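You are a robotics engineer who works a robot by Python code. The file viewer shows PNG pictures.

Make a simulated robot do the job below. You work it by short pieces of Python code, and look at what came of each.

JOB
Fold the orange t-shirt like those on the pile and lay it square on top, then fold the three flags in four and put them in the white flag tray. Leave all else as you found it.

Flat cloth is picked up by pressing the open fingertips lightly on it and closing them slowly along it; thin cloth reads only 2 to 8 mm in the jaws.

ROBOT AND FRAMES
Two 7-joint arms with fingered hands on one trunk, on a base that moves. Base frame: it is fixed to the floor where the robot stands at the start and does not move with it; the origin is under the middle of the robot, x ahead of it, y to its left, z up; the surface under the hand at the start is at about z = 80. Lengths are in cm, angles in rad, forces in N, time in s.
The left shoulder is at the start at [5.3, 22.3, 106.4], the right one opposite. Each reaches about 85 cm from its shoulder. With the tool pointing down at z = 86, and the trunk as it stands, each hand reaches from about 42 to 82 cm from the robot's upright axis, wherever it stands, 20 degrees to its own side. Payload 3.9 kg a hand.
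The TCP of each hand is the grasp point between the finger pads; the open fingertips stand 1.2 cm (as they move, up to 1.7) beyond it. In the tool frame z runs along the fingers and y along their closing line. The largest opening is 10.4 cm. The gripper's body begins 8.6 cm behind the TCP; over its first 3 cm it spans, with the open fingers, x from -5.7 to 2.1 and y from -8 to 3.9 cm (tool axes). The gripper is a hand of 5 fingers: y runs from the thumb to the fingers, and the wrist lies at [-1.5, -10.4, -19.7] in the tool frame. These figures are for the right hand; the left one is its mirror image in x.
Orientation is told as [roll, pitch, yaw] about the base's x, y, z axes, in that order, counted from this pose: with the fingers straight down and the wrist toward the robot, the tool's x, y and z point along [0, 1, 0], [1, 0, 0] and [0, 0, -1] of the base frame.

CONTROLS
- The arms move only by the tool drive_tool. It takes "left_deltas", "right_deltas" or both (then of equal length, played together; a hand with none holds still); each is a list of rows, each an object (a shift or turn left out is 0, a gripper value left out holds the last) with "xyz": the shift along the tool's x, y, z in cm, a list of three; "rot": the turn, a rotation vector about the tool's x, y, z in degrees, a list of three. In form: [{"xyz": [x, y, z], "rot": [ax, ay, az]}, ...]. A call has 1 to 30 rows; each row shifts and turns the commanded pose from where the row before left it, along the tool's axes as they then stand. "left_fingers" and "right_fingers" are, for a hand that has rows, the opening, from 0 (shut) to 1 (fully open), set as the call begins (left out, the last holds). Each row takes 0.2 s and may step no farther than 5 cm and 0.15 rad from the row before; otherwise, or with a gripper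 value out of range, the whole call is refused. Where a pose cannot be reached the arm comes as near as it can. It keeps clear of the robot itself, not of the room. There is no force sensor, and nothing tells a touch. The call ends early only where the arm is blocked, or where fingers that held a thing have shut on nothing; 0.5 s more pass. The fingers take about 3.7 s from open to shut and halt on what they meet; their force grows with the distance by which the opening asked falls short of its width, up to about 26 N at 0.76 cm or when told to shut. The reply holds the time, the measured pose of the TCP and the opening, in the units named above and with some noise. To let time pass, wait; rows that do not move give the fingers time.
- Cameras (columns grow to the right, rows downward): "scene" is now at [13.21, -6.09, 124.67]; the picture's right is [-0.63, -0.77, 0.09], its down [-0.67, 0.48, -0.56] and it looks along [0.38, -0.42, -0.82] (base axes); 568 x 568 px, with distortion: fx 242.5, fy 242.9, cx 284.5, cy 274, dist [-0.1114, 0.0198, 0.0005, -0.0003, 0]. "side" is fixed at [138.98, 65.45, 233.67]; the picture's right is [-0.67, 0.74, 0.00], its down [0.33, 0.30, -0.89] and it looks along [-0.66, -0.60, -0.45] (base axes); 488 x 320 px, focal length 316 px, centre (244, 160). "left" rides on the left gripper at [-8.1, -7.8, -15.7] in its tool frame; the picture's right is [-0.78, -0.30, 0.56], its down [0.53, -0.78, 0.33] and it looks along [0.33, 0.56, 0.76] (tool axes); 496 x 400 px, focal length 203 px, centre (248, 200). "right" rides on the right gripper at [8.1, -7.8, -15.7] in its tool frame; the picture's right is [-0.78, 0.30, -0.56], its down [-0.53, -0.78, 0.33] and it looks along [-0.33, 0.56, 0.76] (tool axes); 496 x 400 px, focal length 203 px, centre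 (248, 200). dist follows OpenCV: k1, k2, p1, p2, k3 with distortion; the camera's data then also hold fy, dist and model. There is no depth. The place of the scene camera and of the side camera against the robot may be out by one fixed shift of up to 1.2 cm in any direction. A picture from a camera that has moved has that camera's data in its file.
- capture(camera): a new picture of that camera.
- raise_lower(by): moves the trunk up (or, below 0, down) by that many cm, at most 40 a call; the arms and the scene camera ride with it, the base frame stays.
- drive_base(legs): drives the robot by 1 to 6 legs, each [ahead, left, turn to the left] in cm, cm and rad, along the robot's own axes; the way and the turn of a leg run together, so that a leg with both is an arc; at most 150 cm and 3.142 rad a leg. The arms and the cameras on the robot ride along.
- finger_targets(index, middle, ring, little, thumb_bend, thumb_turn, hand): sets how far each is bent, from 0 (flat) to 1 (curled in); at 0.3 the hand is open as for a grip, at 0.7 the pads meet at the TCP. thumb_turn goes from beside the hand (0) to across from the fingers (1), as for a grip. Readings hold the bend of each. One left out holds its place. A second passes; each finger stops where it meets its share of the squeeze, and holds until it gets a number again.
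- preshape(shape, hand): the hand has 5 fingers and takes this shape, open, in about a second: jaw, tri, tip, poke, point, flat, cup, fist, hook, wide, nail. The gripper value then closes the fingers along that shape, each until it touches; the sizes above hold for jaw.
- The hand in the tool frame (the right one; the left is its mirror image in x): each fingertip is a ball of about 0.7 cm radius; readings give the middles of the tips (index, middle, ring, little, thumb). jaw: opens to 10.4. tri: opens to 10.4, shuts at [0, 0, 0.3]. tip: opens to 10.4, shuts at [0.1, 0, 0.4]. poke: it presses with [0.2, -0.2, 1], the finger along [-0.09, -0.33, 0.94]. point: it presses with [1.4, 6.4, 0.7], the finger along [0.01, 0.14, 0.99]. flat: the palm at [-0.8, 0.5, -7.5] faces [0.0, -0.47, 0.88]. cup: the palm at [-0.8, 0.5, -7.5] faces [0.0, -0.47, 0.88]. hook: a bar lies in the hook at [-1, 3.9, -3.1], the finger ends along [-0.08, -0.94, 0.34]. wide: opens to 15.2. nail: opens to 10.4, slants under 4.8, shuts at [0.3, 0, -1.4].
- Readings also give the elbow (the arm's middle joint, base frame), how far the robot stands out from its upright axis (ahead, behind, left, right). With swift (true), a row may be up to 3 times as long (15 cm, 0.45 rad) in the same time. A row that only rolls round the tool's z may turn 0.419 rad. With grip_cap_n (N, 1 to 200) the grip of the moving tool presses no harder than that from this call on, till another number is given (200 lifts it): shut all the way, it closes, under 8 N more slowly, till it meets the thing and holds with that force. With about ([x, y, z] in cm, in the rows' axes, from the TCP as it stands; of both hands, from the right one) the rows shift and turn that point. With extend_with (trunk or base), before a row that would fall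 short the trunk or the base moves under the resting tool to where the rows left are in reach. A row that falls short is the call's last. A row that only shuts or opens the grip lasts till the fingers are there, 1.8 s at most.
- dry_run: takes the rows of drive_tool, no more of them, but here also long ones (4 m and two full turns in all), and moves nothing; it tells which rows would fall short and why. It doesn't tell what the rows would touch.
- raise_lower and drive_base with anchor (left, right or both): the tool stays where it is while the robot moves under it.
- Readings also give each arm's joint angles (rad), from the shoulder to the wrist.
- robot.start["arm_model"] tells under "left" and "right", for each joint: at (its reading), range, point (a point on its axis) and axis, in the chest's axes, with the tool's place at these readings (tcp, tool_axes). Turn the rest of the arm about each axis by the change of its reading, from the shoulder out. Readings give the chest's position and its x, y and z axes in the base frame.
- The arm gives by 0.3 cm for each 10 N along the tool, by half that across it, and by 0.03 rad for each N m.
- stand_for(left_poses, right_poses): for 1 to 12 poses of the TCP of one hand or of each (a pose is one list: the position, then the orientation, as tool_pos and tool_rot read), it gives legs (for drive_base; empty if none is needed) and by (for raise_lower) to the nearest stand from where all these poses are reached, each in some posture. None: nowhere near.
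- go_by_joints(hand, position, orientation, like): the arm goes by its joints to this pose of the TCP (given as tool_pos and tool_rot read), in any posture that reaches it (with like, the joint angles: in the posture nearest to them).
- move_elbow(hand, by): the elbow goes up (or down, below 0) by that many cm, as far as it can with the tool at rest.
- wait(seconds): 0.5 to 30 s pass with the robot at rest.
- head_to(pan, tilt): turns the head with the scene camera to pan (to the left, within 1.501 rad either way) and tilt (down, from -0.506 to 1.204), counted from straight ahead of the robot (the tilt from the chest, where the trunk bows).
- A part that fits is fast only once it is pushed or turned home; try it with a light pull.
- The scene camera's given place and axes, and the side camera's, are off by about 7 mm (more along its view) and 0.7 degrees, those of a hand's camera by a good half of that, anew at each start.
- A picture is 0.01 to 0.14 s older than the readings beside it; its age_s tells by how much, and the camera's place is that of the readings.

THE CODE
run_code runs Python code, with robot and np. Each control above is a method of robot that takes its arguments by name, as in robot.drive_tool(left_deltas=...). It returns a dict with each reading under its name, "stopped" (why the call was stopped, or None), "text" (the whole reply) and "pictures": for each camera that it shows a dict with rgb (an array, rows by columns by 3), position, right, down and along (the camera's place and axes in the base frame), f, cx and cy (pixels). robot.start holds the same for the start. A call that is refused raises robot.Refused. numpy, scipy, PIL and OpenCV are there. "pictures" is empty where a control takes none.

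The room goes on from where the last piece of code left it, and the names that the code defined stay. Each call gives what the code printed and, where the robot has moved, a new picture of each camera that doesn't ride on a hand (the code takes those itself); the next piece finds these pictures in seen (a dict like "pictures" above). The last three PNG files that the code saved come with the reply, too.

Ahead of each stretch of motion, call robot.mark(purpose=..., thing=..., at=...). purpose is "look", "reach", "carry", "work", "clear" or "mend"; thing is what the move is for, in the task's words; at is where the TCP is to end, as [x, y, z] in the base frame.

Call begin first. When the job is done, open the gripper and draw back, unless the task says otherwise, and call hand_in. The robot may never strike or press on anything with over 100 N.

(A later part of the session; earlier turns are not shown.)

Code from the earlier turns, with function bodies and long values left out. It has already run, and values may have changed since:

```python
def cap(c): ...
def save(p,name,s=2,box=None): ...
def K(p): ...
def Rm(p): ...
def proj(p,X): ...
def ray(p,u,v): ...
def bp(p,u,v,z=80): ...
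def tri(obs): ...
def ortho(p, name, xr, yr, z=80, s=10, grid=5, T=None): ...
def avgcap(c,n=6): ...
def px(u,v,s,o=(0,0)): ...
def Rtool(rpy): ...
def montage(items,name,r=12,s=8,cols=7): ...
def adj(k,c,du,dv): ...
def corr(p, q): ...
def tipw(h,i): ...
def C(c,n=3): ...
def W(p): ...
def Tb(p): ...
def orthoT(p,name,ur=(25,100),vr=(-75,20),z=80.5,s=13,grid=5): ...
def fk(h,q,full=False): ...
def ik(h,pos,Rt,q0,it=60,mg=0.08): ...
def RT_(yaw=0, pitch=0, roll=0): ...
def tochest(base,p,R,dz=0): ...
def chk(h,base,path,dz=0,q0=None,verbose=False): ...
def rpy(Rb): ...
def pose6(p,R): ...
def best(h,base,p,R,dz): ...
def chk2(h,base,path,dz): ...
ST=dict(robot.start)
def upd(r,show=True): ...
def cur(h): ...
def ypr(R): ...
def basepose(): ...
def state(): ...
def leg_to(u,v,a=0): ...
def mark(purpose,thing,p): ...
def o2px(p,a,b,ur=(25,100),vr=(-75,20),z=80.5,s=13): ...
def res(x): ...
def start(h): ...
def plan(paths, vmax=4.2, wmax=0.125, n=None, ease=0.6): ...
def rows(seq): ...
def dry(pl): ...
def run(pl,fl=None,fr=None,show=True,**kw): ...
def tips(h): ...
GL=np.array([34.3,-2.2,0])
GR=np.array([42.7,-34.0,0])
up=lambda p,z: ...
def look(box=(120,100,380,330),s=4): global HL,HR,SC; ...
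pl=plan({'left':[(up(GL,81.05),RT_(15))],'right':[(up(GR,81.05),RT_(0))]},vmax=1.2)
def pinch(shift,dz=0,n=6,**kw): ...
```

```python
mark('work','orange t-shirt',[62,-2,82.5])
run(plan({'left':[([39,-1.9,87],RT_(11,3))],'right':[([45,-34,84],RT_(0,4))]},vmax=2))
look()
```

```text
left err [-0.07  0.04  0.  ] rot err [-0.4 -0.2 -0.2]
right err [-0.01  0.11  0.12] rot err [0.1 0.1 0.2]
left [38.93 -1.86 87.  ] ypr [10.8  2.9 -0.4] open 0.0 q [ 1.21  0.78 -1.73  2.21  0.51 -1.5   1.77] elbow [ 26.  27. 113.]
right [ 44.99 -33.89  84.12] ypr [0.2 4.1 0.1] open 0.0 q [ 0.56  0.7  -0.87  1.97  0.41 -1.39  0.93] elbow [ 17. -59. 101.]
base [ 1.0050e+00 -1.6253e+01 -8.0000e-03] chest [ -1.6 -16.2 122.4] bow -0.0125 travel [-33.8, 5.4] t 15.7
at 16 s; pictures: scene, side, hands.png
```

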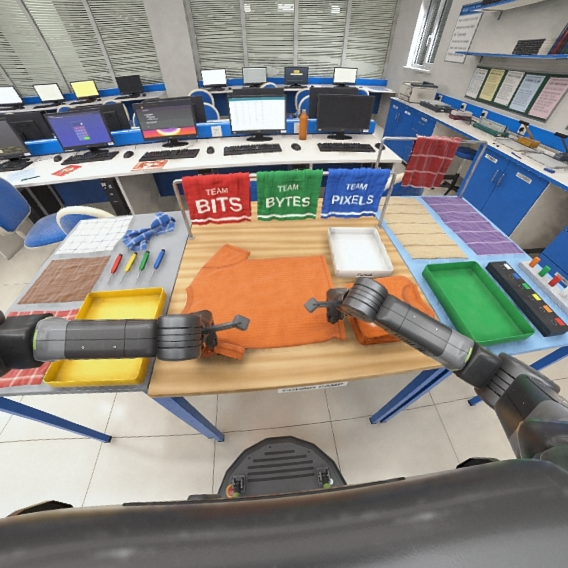

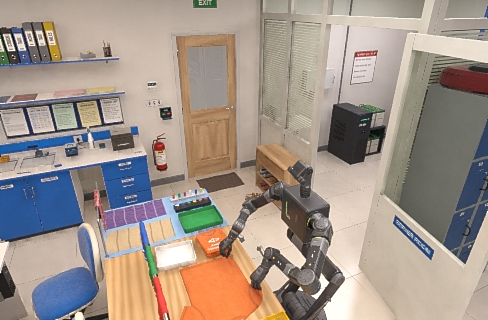

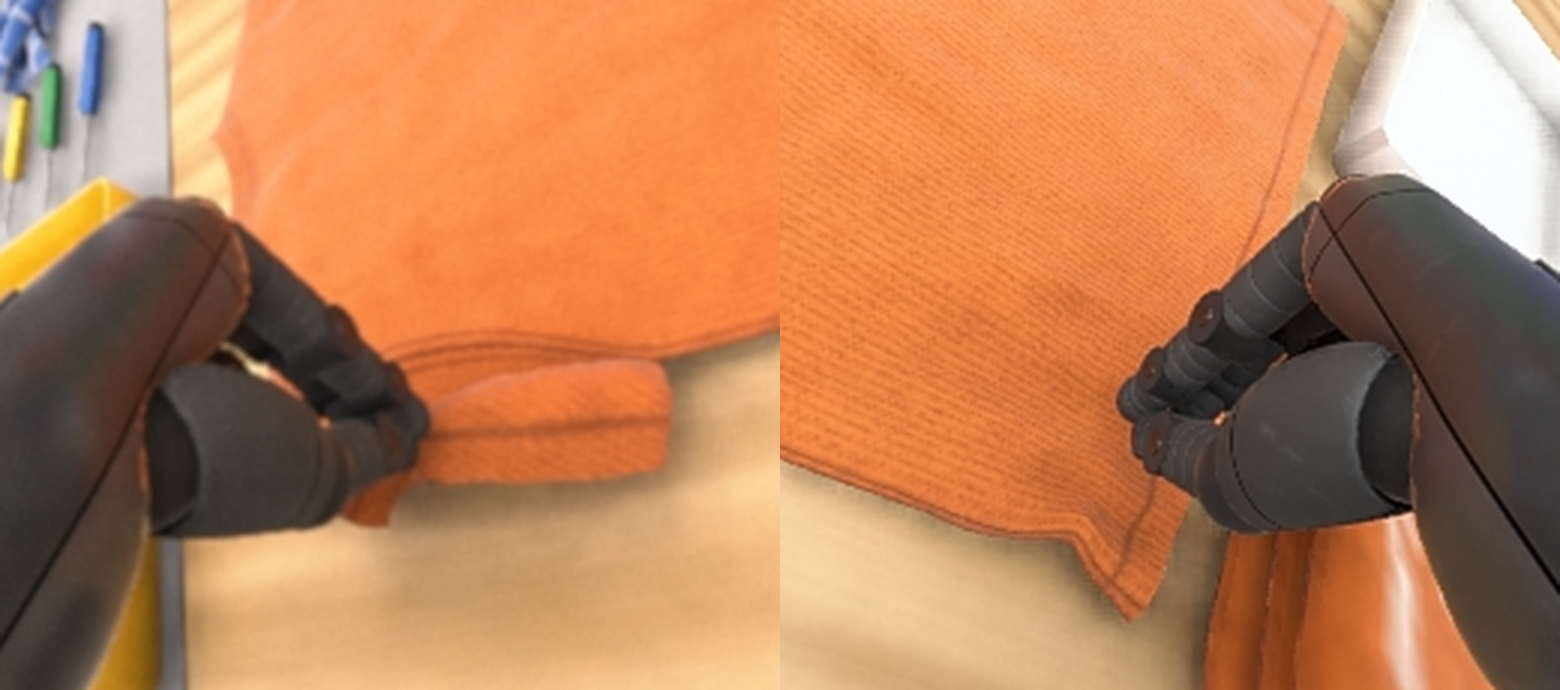

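```python
state()
for h in['left','right']: print(ST[h+'_fingertips'],ST[h+'_bend'])
look()
orthoT(HR,'a.png',(32,60),(-45,-15),z=80.5,s=28,grid=2)
orthoT(SC,'b.png')
```

```text
left [38.93 -1.86 87.  ] ypr [10.8  2.9 -0.4] open 0.0 q [ 1.21  0.78 -1.73  2.21  0.51 -1.5   1.77] elbow [ 26.  27. 113.]
right [ 44.99 -33.89  84.12] ypr [0.2 4.1 0.1] open 0.0 q [ 0.56  0.7  -0.87  1.97  0.41 -1.39  0.93] elbow [ 17. -59. 101.]
base [ 1.0050e+00 -1.6253e+01 -8.0000e-03] chest [ -1.6 -16.2 122.4] bow -0.0125 travel [-33.8, 5.4] t 15.7
[[-0.59, 0.06, 0.23], [1.28, 0.52, 0.55], [2.73, -0.11, 0.14], [4.3, 0.23, -1.16], [0.22, -0.42, 0.22]] [0.71, 0.7, 0.72, 0.72, 0.7, 1.0]
[[0.72, 0.14, 0.39], [-1.16, 0.41, 0.38], [-2.78, 0.46, -0.01], [-4.32, 0.58, -1.1], [-0.18, -0.46, 0.2]] [0.7, 0.71, 0.71, 0.71, 0.71, 1.0]
at 18 s; pictures: hands.png, a.png, b.png
```

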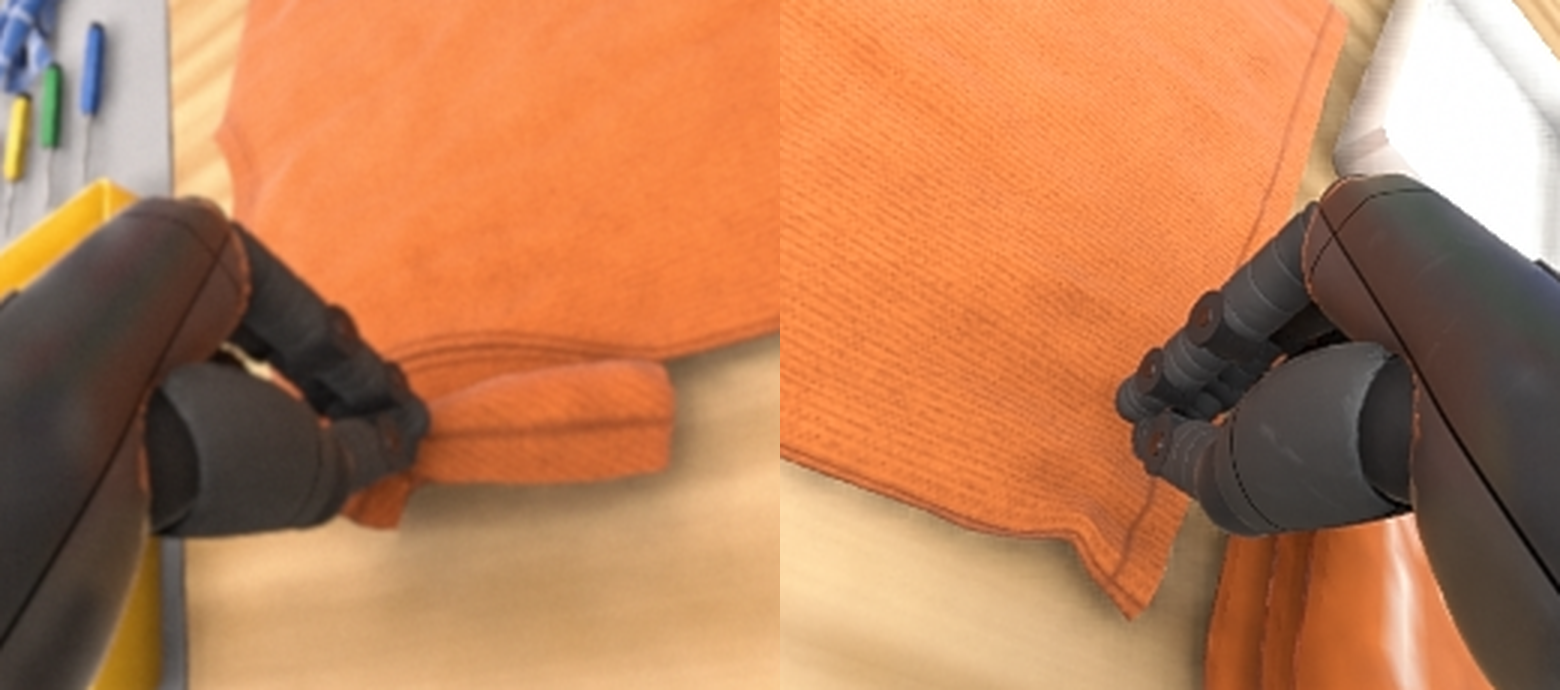

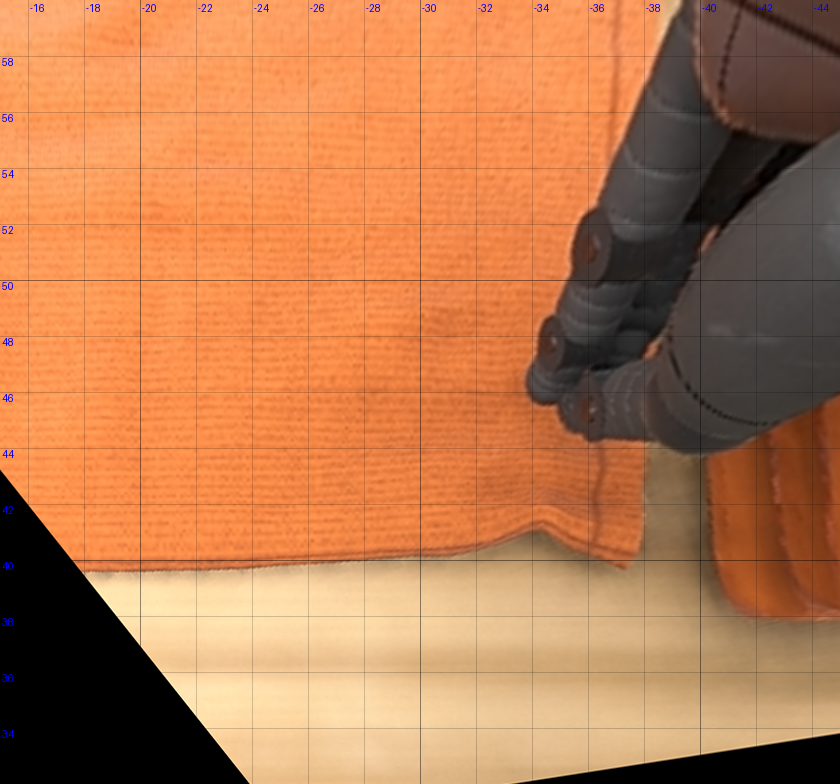

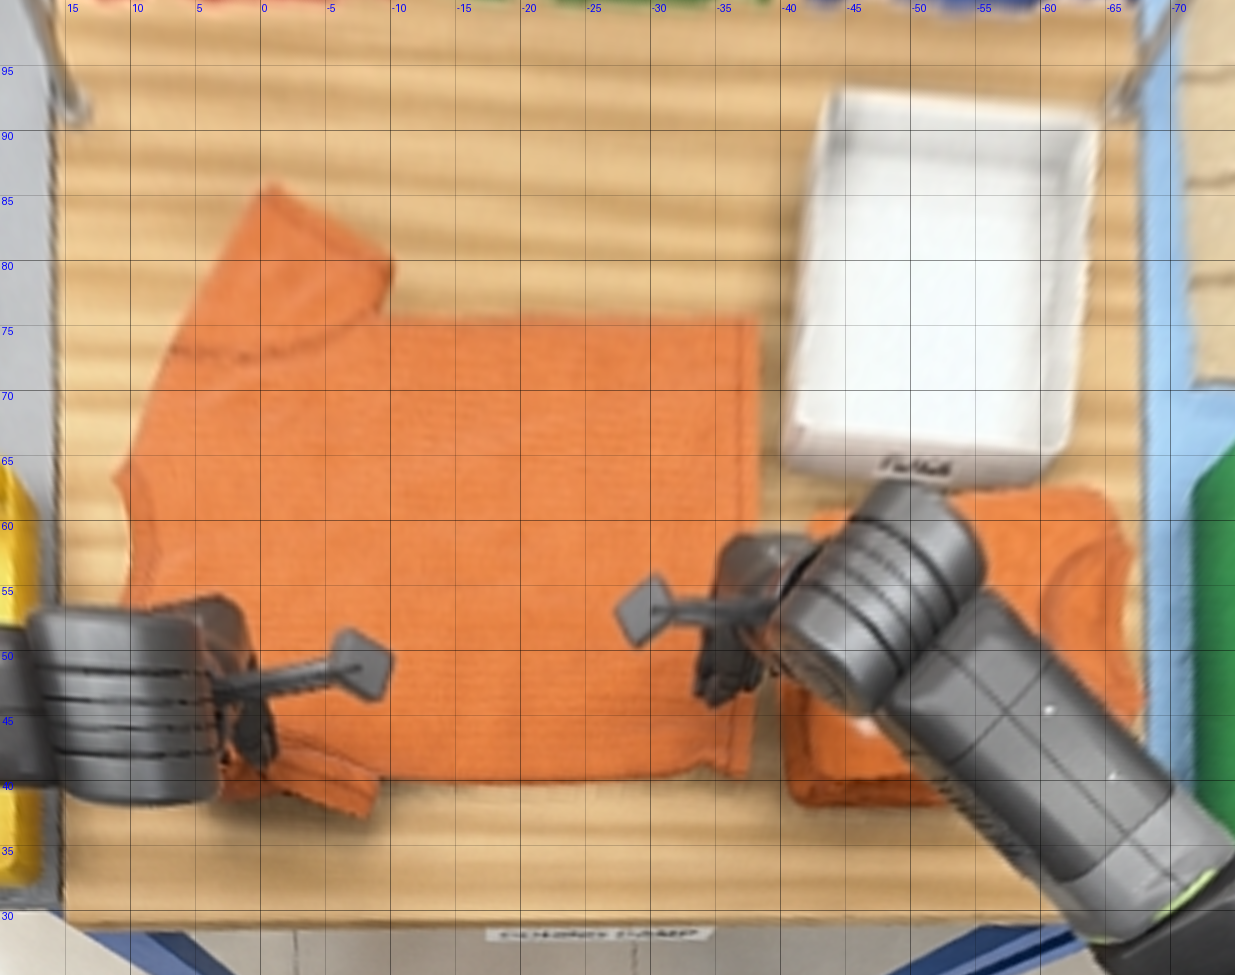

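```python
GR=np.array([41.9,-33.9,0])
pl=plan({'right':[([43.5,-32.8,85.5],RT_(45)),([41.9,-33.7,83.6],RT_(88)),(up(GR,81.1),RT_(88))]},vmax=1.6,wmax=0.2/1.5)
dry(pl)
mark('mend','orange t-shirt',up(GR,81.3))
run(pl,fr=0.46)
print(tips('right').round(1))
look()
```

```text
16 rows: every row is in reach
right fingertips at the last pose, as now bent (base frame): [[23.8, -47.5, 80.8], [25.6, -48.2, 80.8], [27.1, -48.8, 81.2], [28.5, -49.3, 82.4], [24.3, -48.6, 81.0]]
right err [-0.12  0.14  0.25] rot err [ 0.3 -0.2  0.3]
left [38.94 -1.79 87.04] ypr [10.9  2.9 -0.4] open 0.0 q [ 1.22  0.78 -1.73  2.21  0.51 -1.5   1.77] elbow [ 25.  28. 113.]
right [ 41.78 -33.76  81.35] ypr [88.3 -0.3 -0.2] open 4.78 q [ 0.74  0.83 -1.05  1.62  1.59 -1.07 -1.04] elbow [ 18. -62. 106.]
base [ 1.0050e+00 -1.6253e+01 -8.0000e-03] chest [ -1.7 -16.2 122.3] bow -0.0122 travel [-33.8, 5.4] t 23.8
[[ 41.3 -30.7  81. ]
 [ 43.  -30.7  81. ]
 [ 44.7 -30.6  81.4]
 [ 46.1 -30.5  82.5]
 [ 41.7 -37.   81. ]]
at 24 s; pictures: scene, side, hands.png
```

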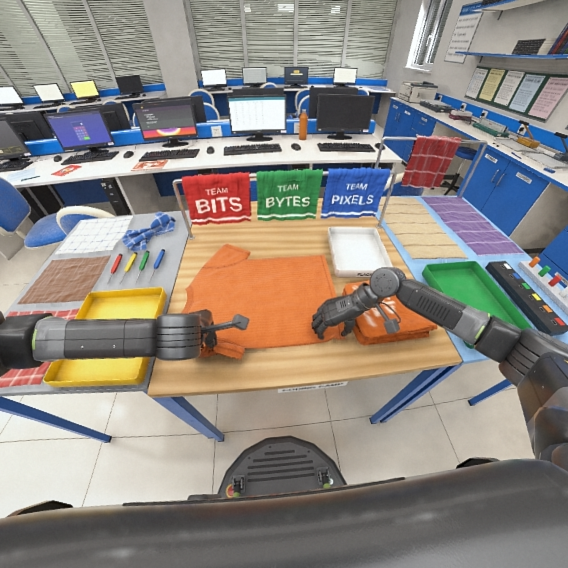

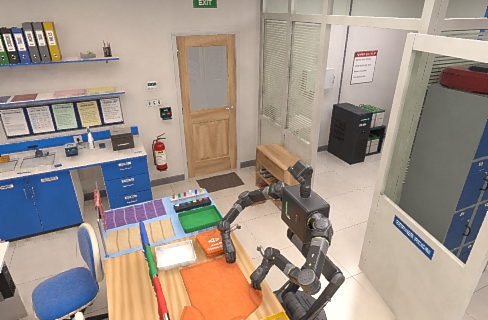

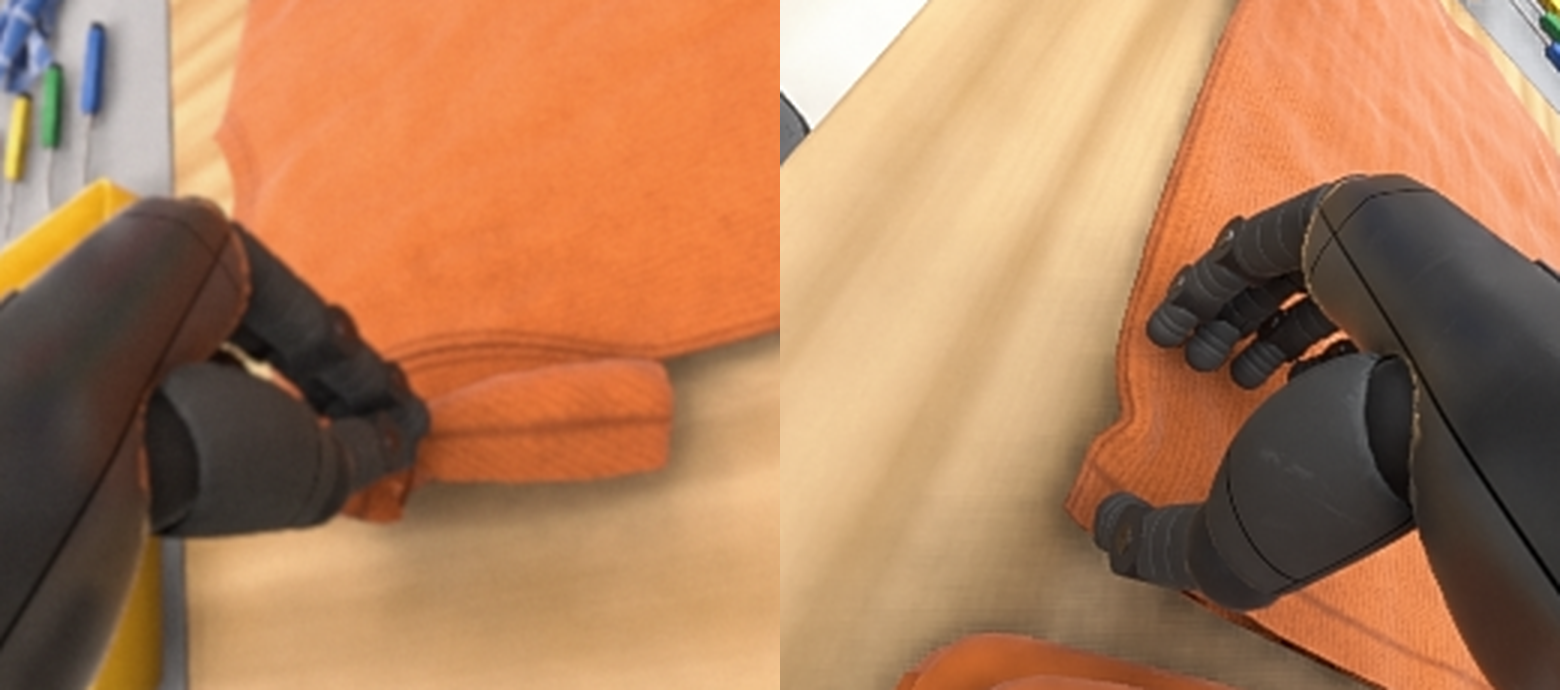

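```python
mark('mend','orange t-shirt',up(GR,81.3))
pinch({'right':1.4},dz=0.05,n=8,grip_cap_n=8)
print(ST['right_fingertips'],ST['right_bend'])
look()
```

```text
right err [-0.04  0.17  0.33] rot err [ 0.1 -0.2  0.2]
left [38.96 -1.77 87.03] ypr [10.9  2.9 -0.4] open 0.0 q [ 1.22  0.78 -1.73  2.21  0.51 -1.5   1.77] elbow [ 25.  28. 113.]
right [ 41.91 -32.33  81.48] ypr [88.2 -0.1 -0.2] open 0.0 q [ 0.75  0.8  -1.06  1.63  1.56 -1.07 -1.  ] elbow [ 19. -61. 105.]
base [ 1.0050e+00 -1.6253e+01 -8.0000e-03] chest [ -1.7 -16.2 122.3] bow -0.0124 travel [-33.8, 5.4] t 26.0
[[0.6, 0.57, 0.46], [-1.08, 0.28, 0.53], [-2.84, 0.41, 0.0], [-4.35, 0.19, -1.23], [0.0, -1.26, 0.38]] [0.69, 0.71, 0.71, 0.72, 0.7, 1.0]
at 26 s; pictures: scene, side, hands.png
```

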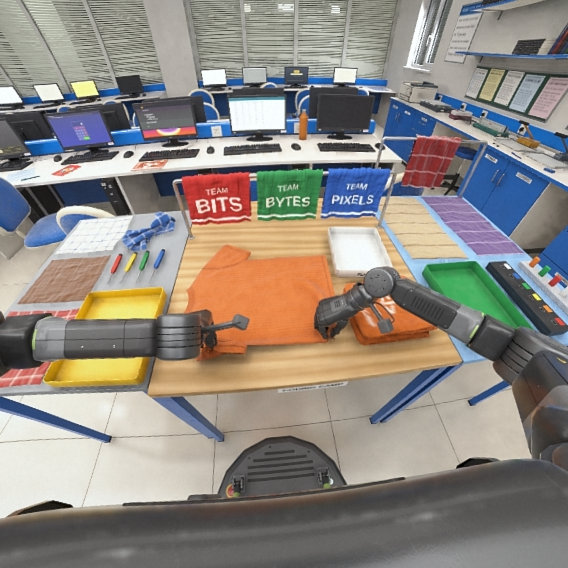

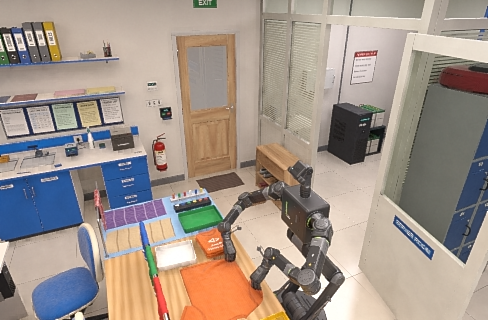

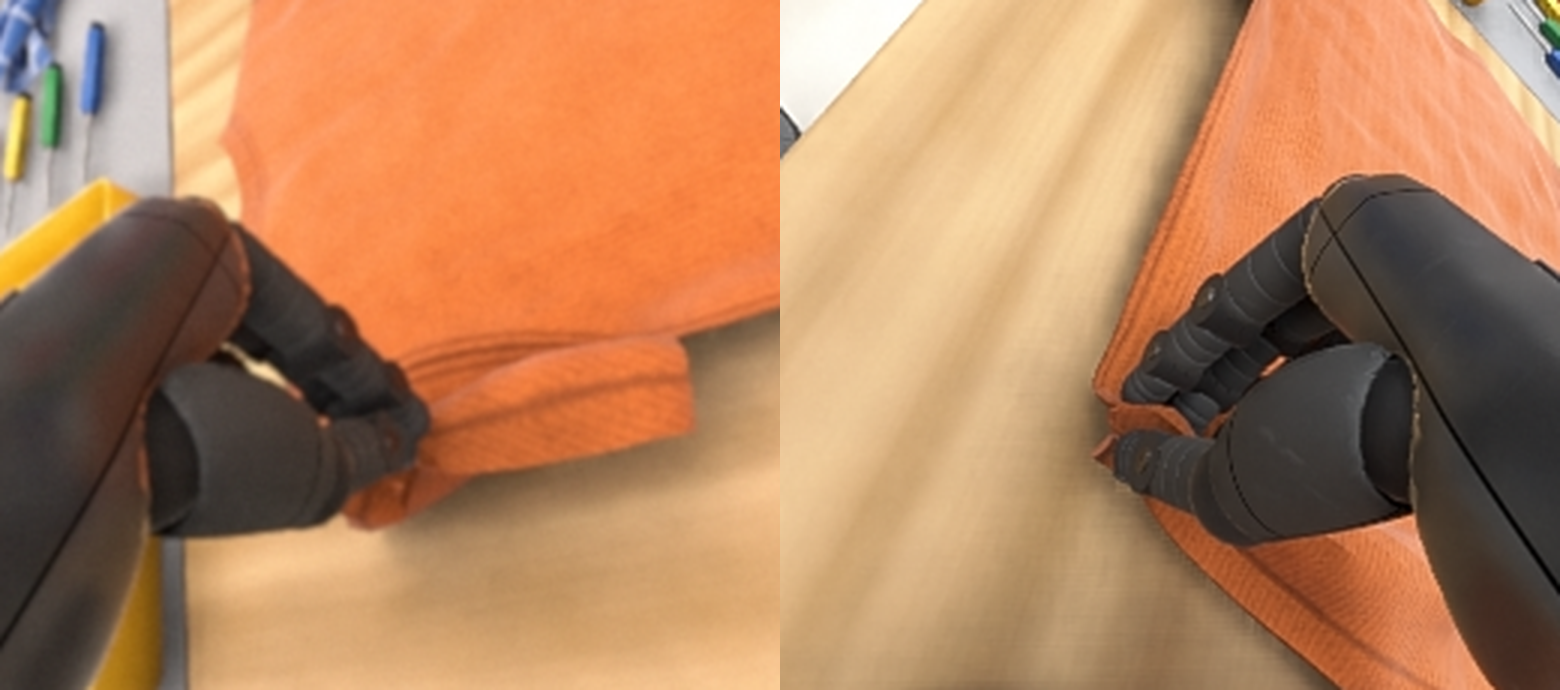

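```python
orthoT(SC,'a.png')
mark('work','orange t-shirt',[62,-2,82.5])
pl=plan({'left':[([43,-1.9,91],RT_(6,6)),([48,-1.9,93.3],RT_(0,10))],'right':[([44,-32.5,85],RT_(88,0,-5)),([48,-32.6,86.8],RT_(88,0,-15))]},vmax=2)
print(RT_(88,0,-15)[:,2],RT_(88,0,15)[:,2])
```

```text
[ 0.25866138 -0.00903265 -0.96592583] [-0.25866138  0.00903265 -0.96592583]
at 26 s; pictures: a.png
```

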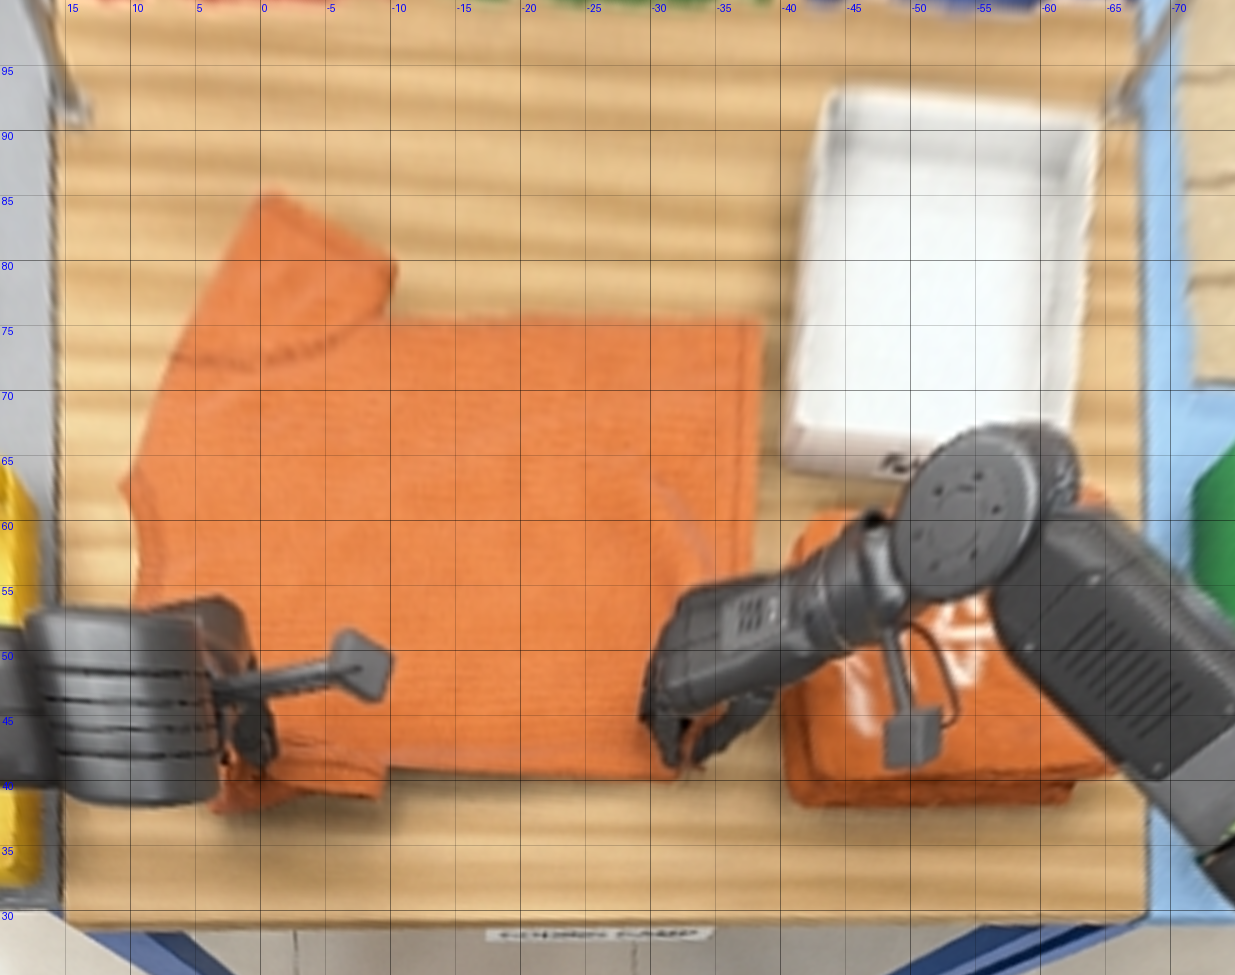

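```python
pl=plan({'left':[([43,-1.9,91],RT_(6,6)),([48,-1.9,93.3],RT_(0,10))],'right':[([44,-32.4,85],RT_(88,0,7)),([48,-32.4,86.6],RT_(88,0,18))]},vmax=2)
run(pl)
look((60,40,440,360),2.7)
orthoT(SC,'a.png')
```

```text
left err [-0.    0.12  0.07] rot err [-0.4 -0.2 -0.2]
right err [-0.08  0.11  0.15] rot err [-0.1 -0.   0.1]
left [48.   -1.78 93.37] ypr [-0.2  9.8 -0.4] open 0.0 q [ 1.41  0.75 -1.6   1.91  0.95 -1.3   1.26] elbow [ 27.  27. 118.]
right [ 47.92 -32.29  86.75] ypr [88.1  0.1 18. ] open 0.0 q [ 1.01  0.55 -1.04  1.11  1.76 -1.48 -1.04] elbow [ 27. -54. 108.]
base [ 1.0050e+00 -1.6253e+01 -8.0000e-03] chest [ -1.5 -16.2 122.3] bow -0.0139 travel [-33.8, 5.4] t 28.4
at 28 s; pictures: scene, side, hands.png, a.png
```

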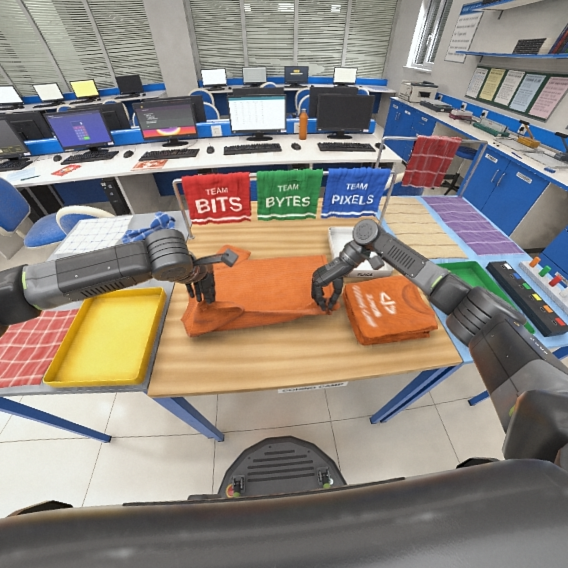

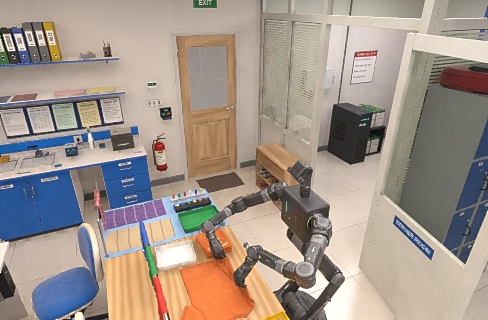

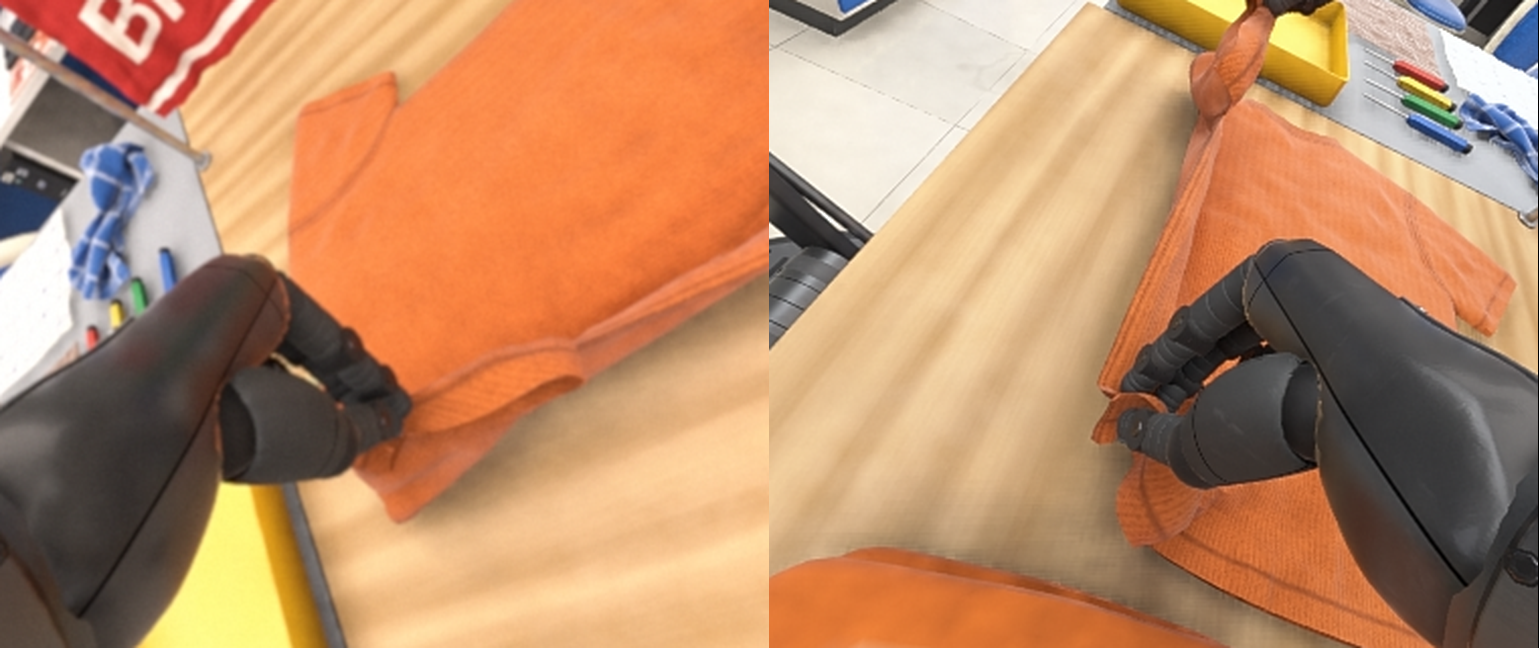

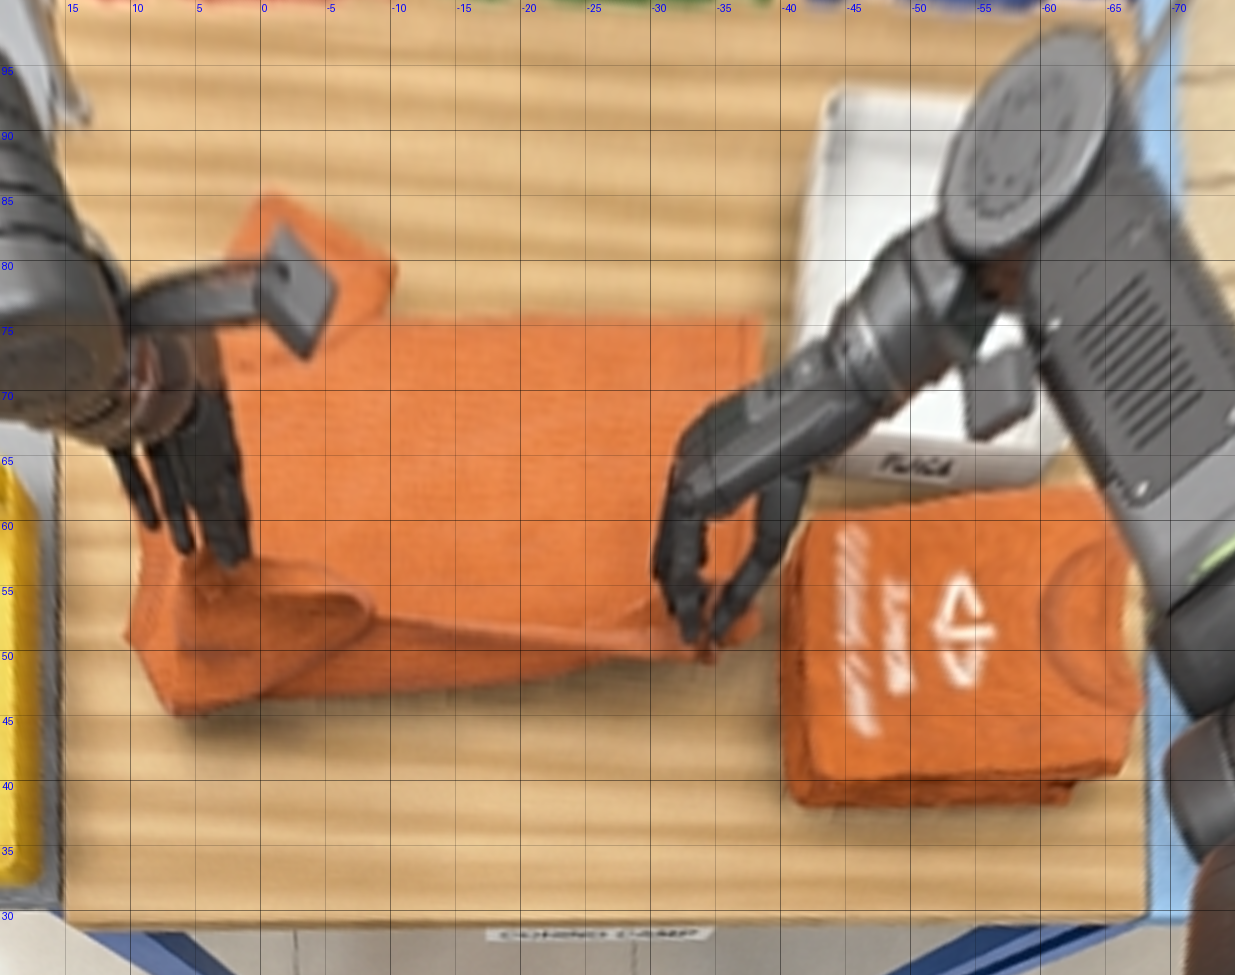

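```python
pl=plan({'left':[([56,-2,89.5],RT_(-6,15)),([61.5,-2.2,83.8],RT_(-12,20))],'right':[([50.3,-32.6,85.3],RT_(88,0,28)),([51.5,-32.8,83.8],RT_(88,0,36))]},vmax=2.2)
dry(pl)
run(pl)
look((60,40,440,360),2.7)
orthoT(SC,'a.png')
```

```text
9 rows: right hand would fall short: row 7, 8, 9 (row 7: the arm is stretched; short by 0.6 cm and 0.035 rad; the last pose is in reach with the trunk moved by -15.0 cm; with extend_with the robot looks for a place from which the rows are in reach)
left fingertips at the last pose, as now bent (base frame): [[54.8, -27.4, 83.6], [56.2, -26.2, 83.2], [56.8, -24.8, 83.8], [58.3, -23.9, 84.9], [55.0, -26.6, 83.7]]
right fingertips at the last pose, as now bent (base frame): [[33.2, -49.9, 83.9], [34.3, -50.8, 82.9], [35.5, -51.9, 82.3], [37.4, -52.5, 82.4], [32.9, -51.8, 83.6]]
left OFF [-1.73  0.2   2.24]

right OFF [-0.85  0.22  1.11]

left [59.77 -2.   86.04] ypr [-10.1  18.4  -0.3] open 0.0 q [ 1.33  0.42 -1.59  1.09  1.24 -1.08  0.58] elbow [ 32.  18. 115.]
right [ 50.65 -32.58  84.91] ypr [88.1  0.3 30.8] open 0.0 q [ 1.2   0.14 -1.1   0.16  1.77 -1.74 -1.4 ] elbow [ 33. -42. 111.]
base [ 1.0050e+00 -1.6253e+01 -8.0000e-03] chest [ -1.4 -16.1 122.4] bow -0.014 travel [-33.8, 5.4] t 30.8
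at 31 s; pictures: scene, side, hands.png, a.png
```

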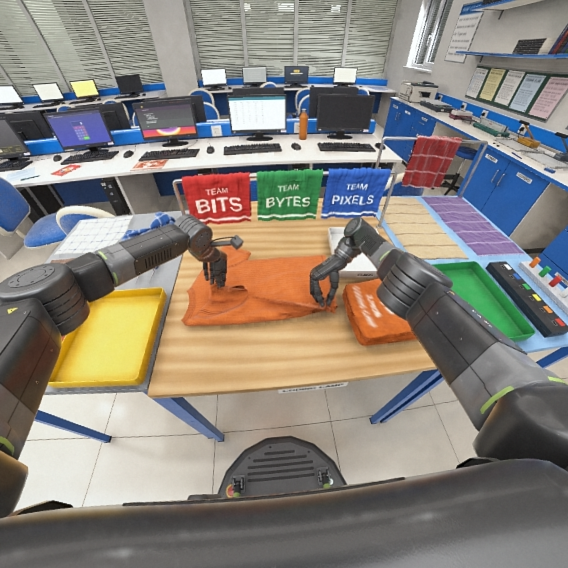

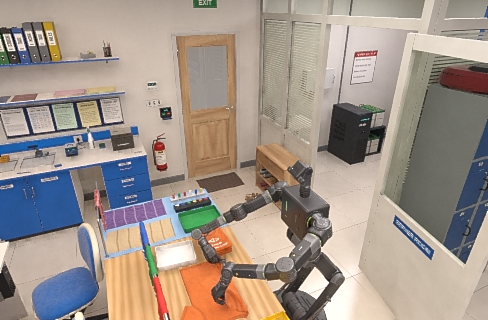

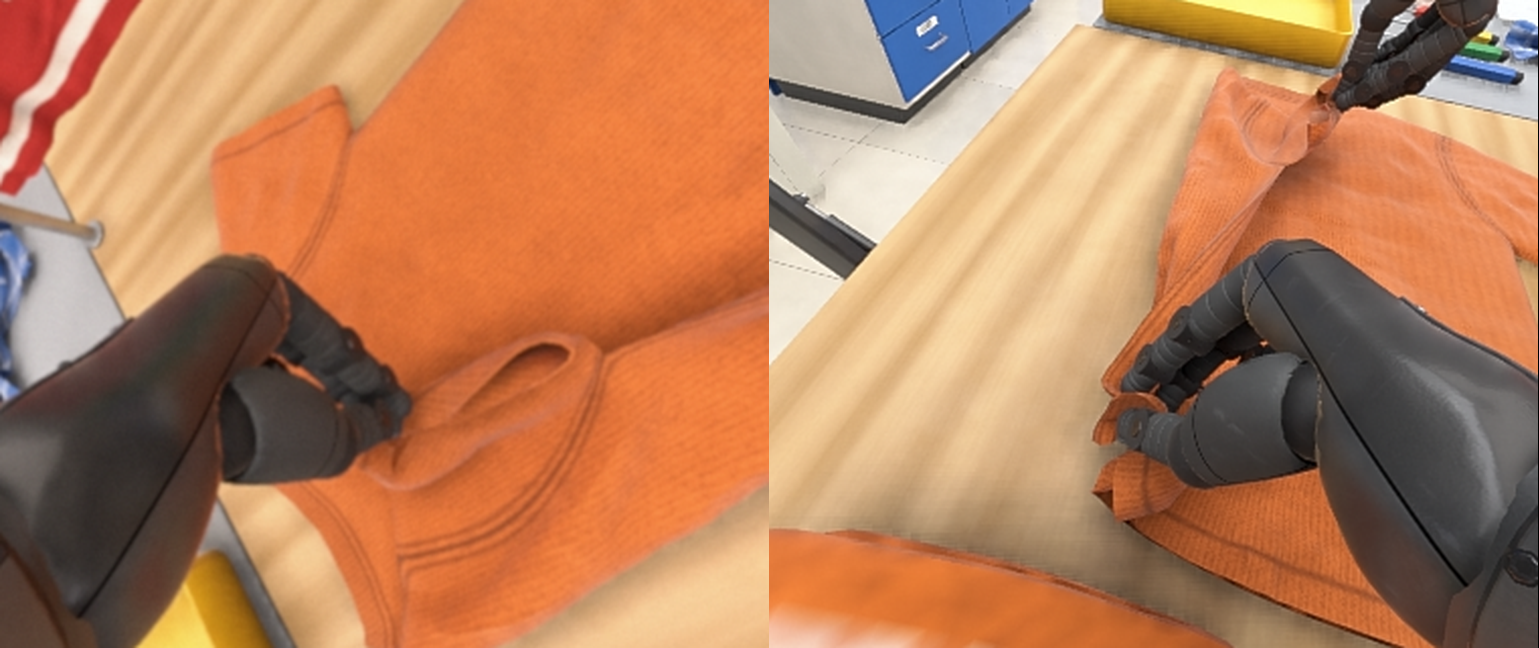

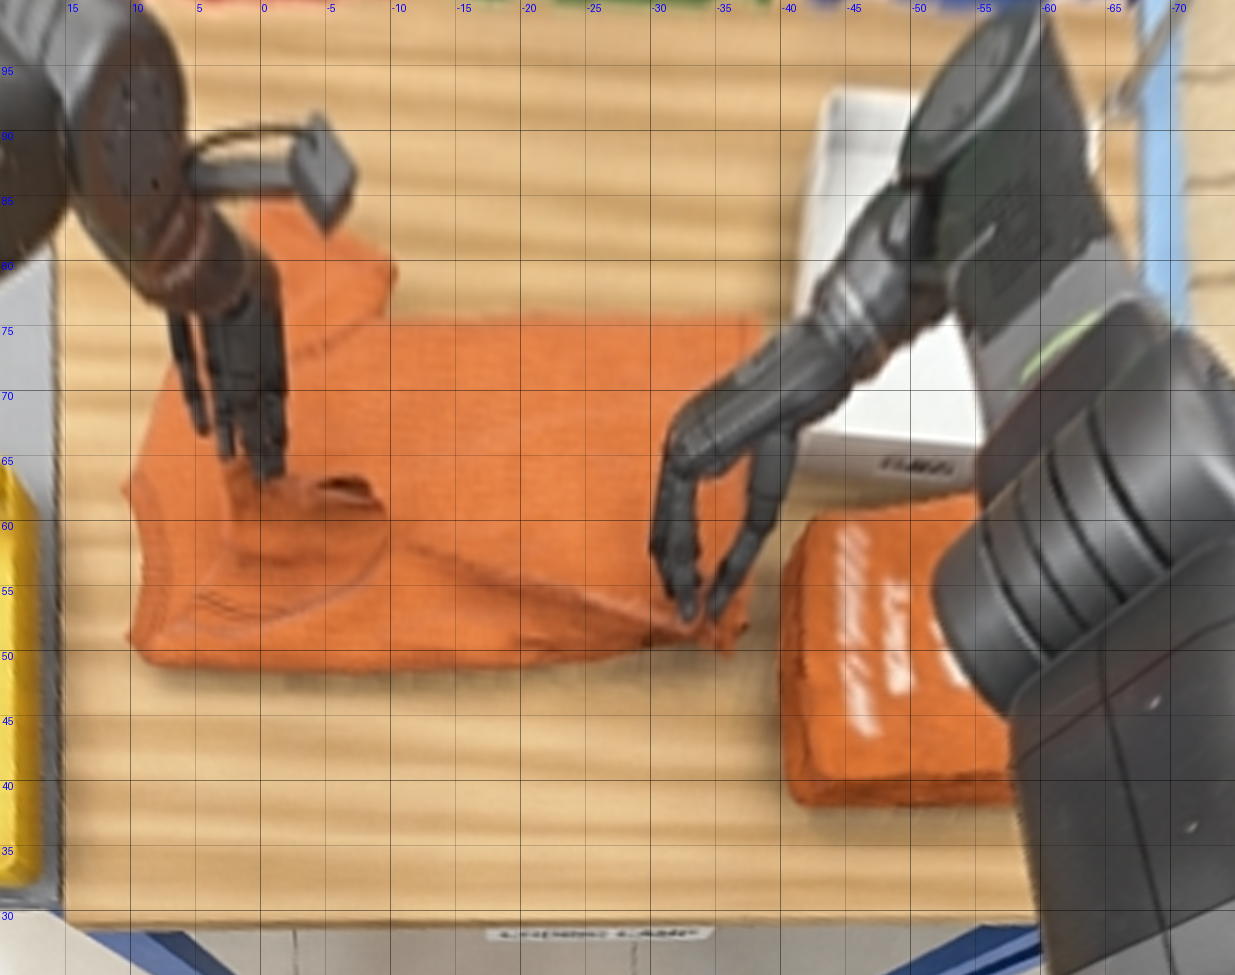

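```python
save(HR,'a.png',5,(130,60,400,400))
save(SC,'b.png',7,(170,240,370,350))
save(C('side',2),'c.png',9,(160,235,280,320))
```

```text
at 31 s; pictures: a.png, b.png, c.png
```

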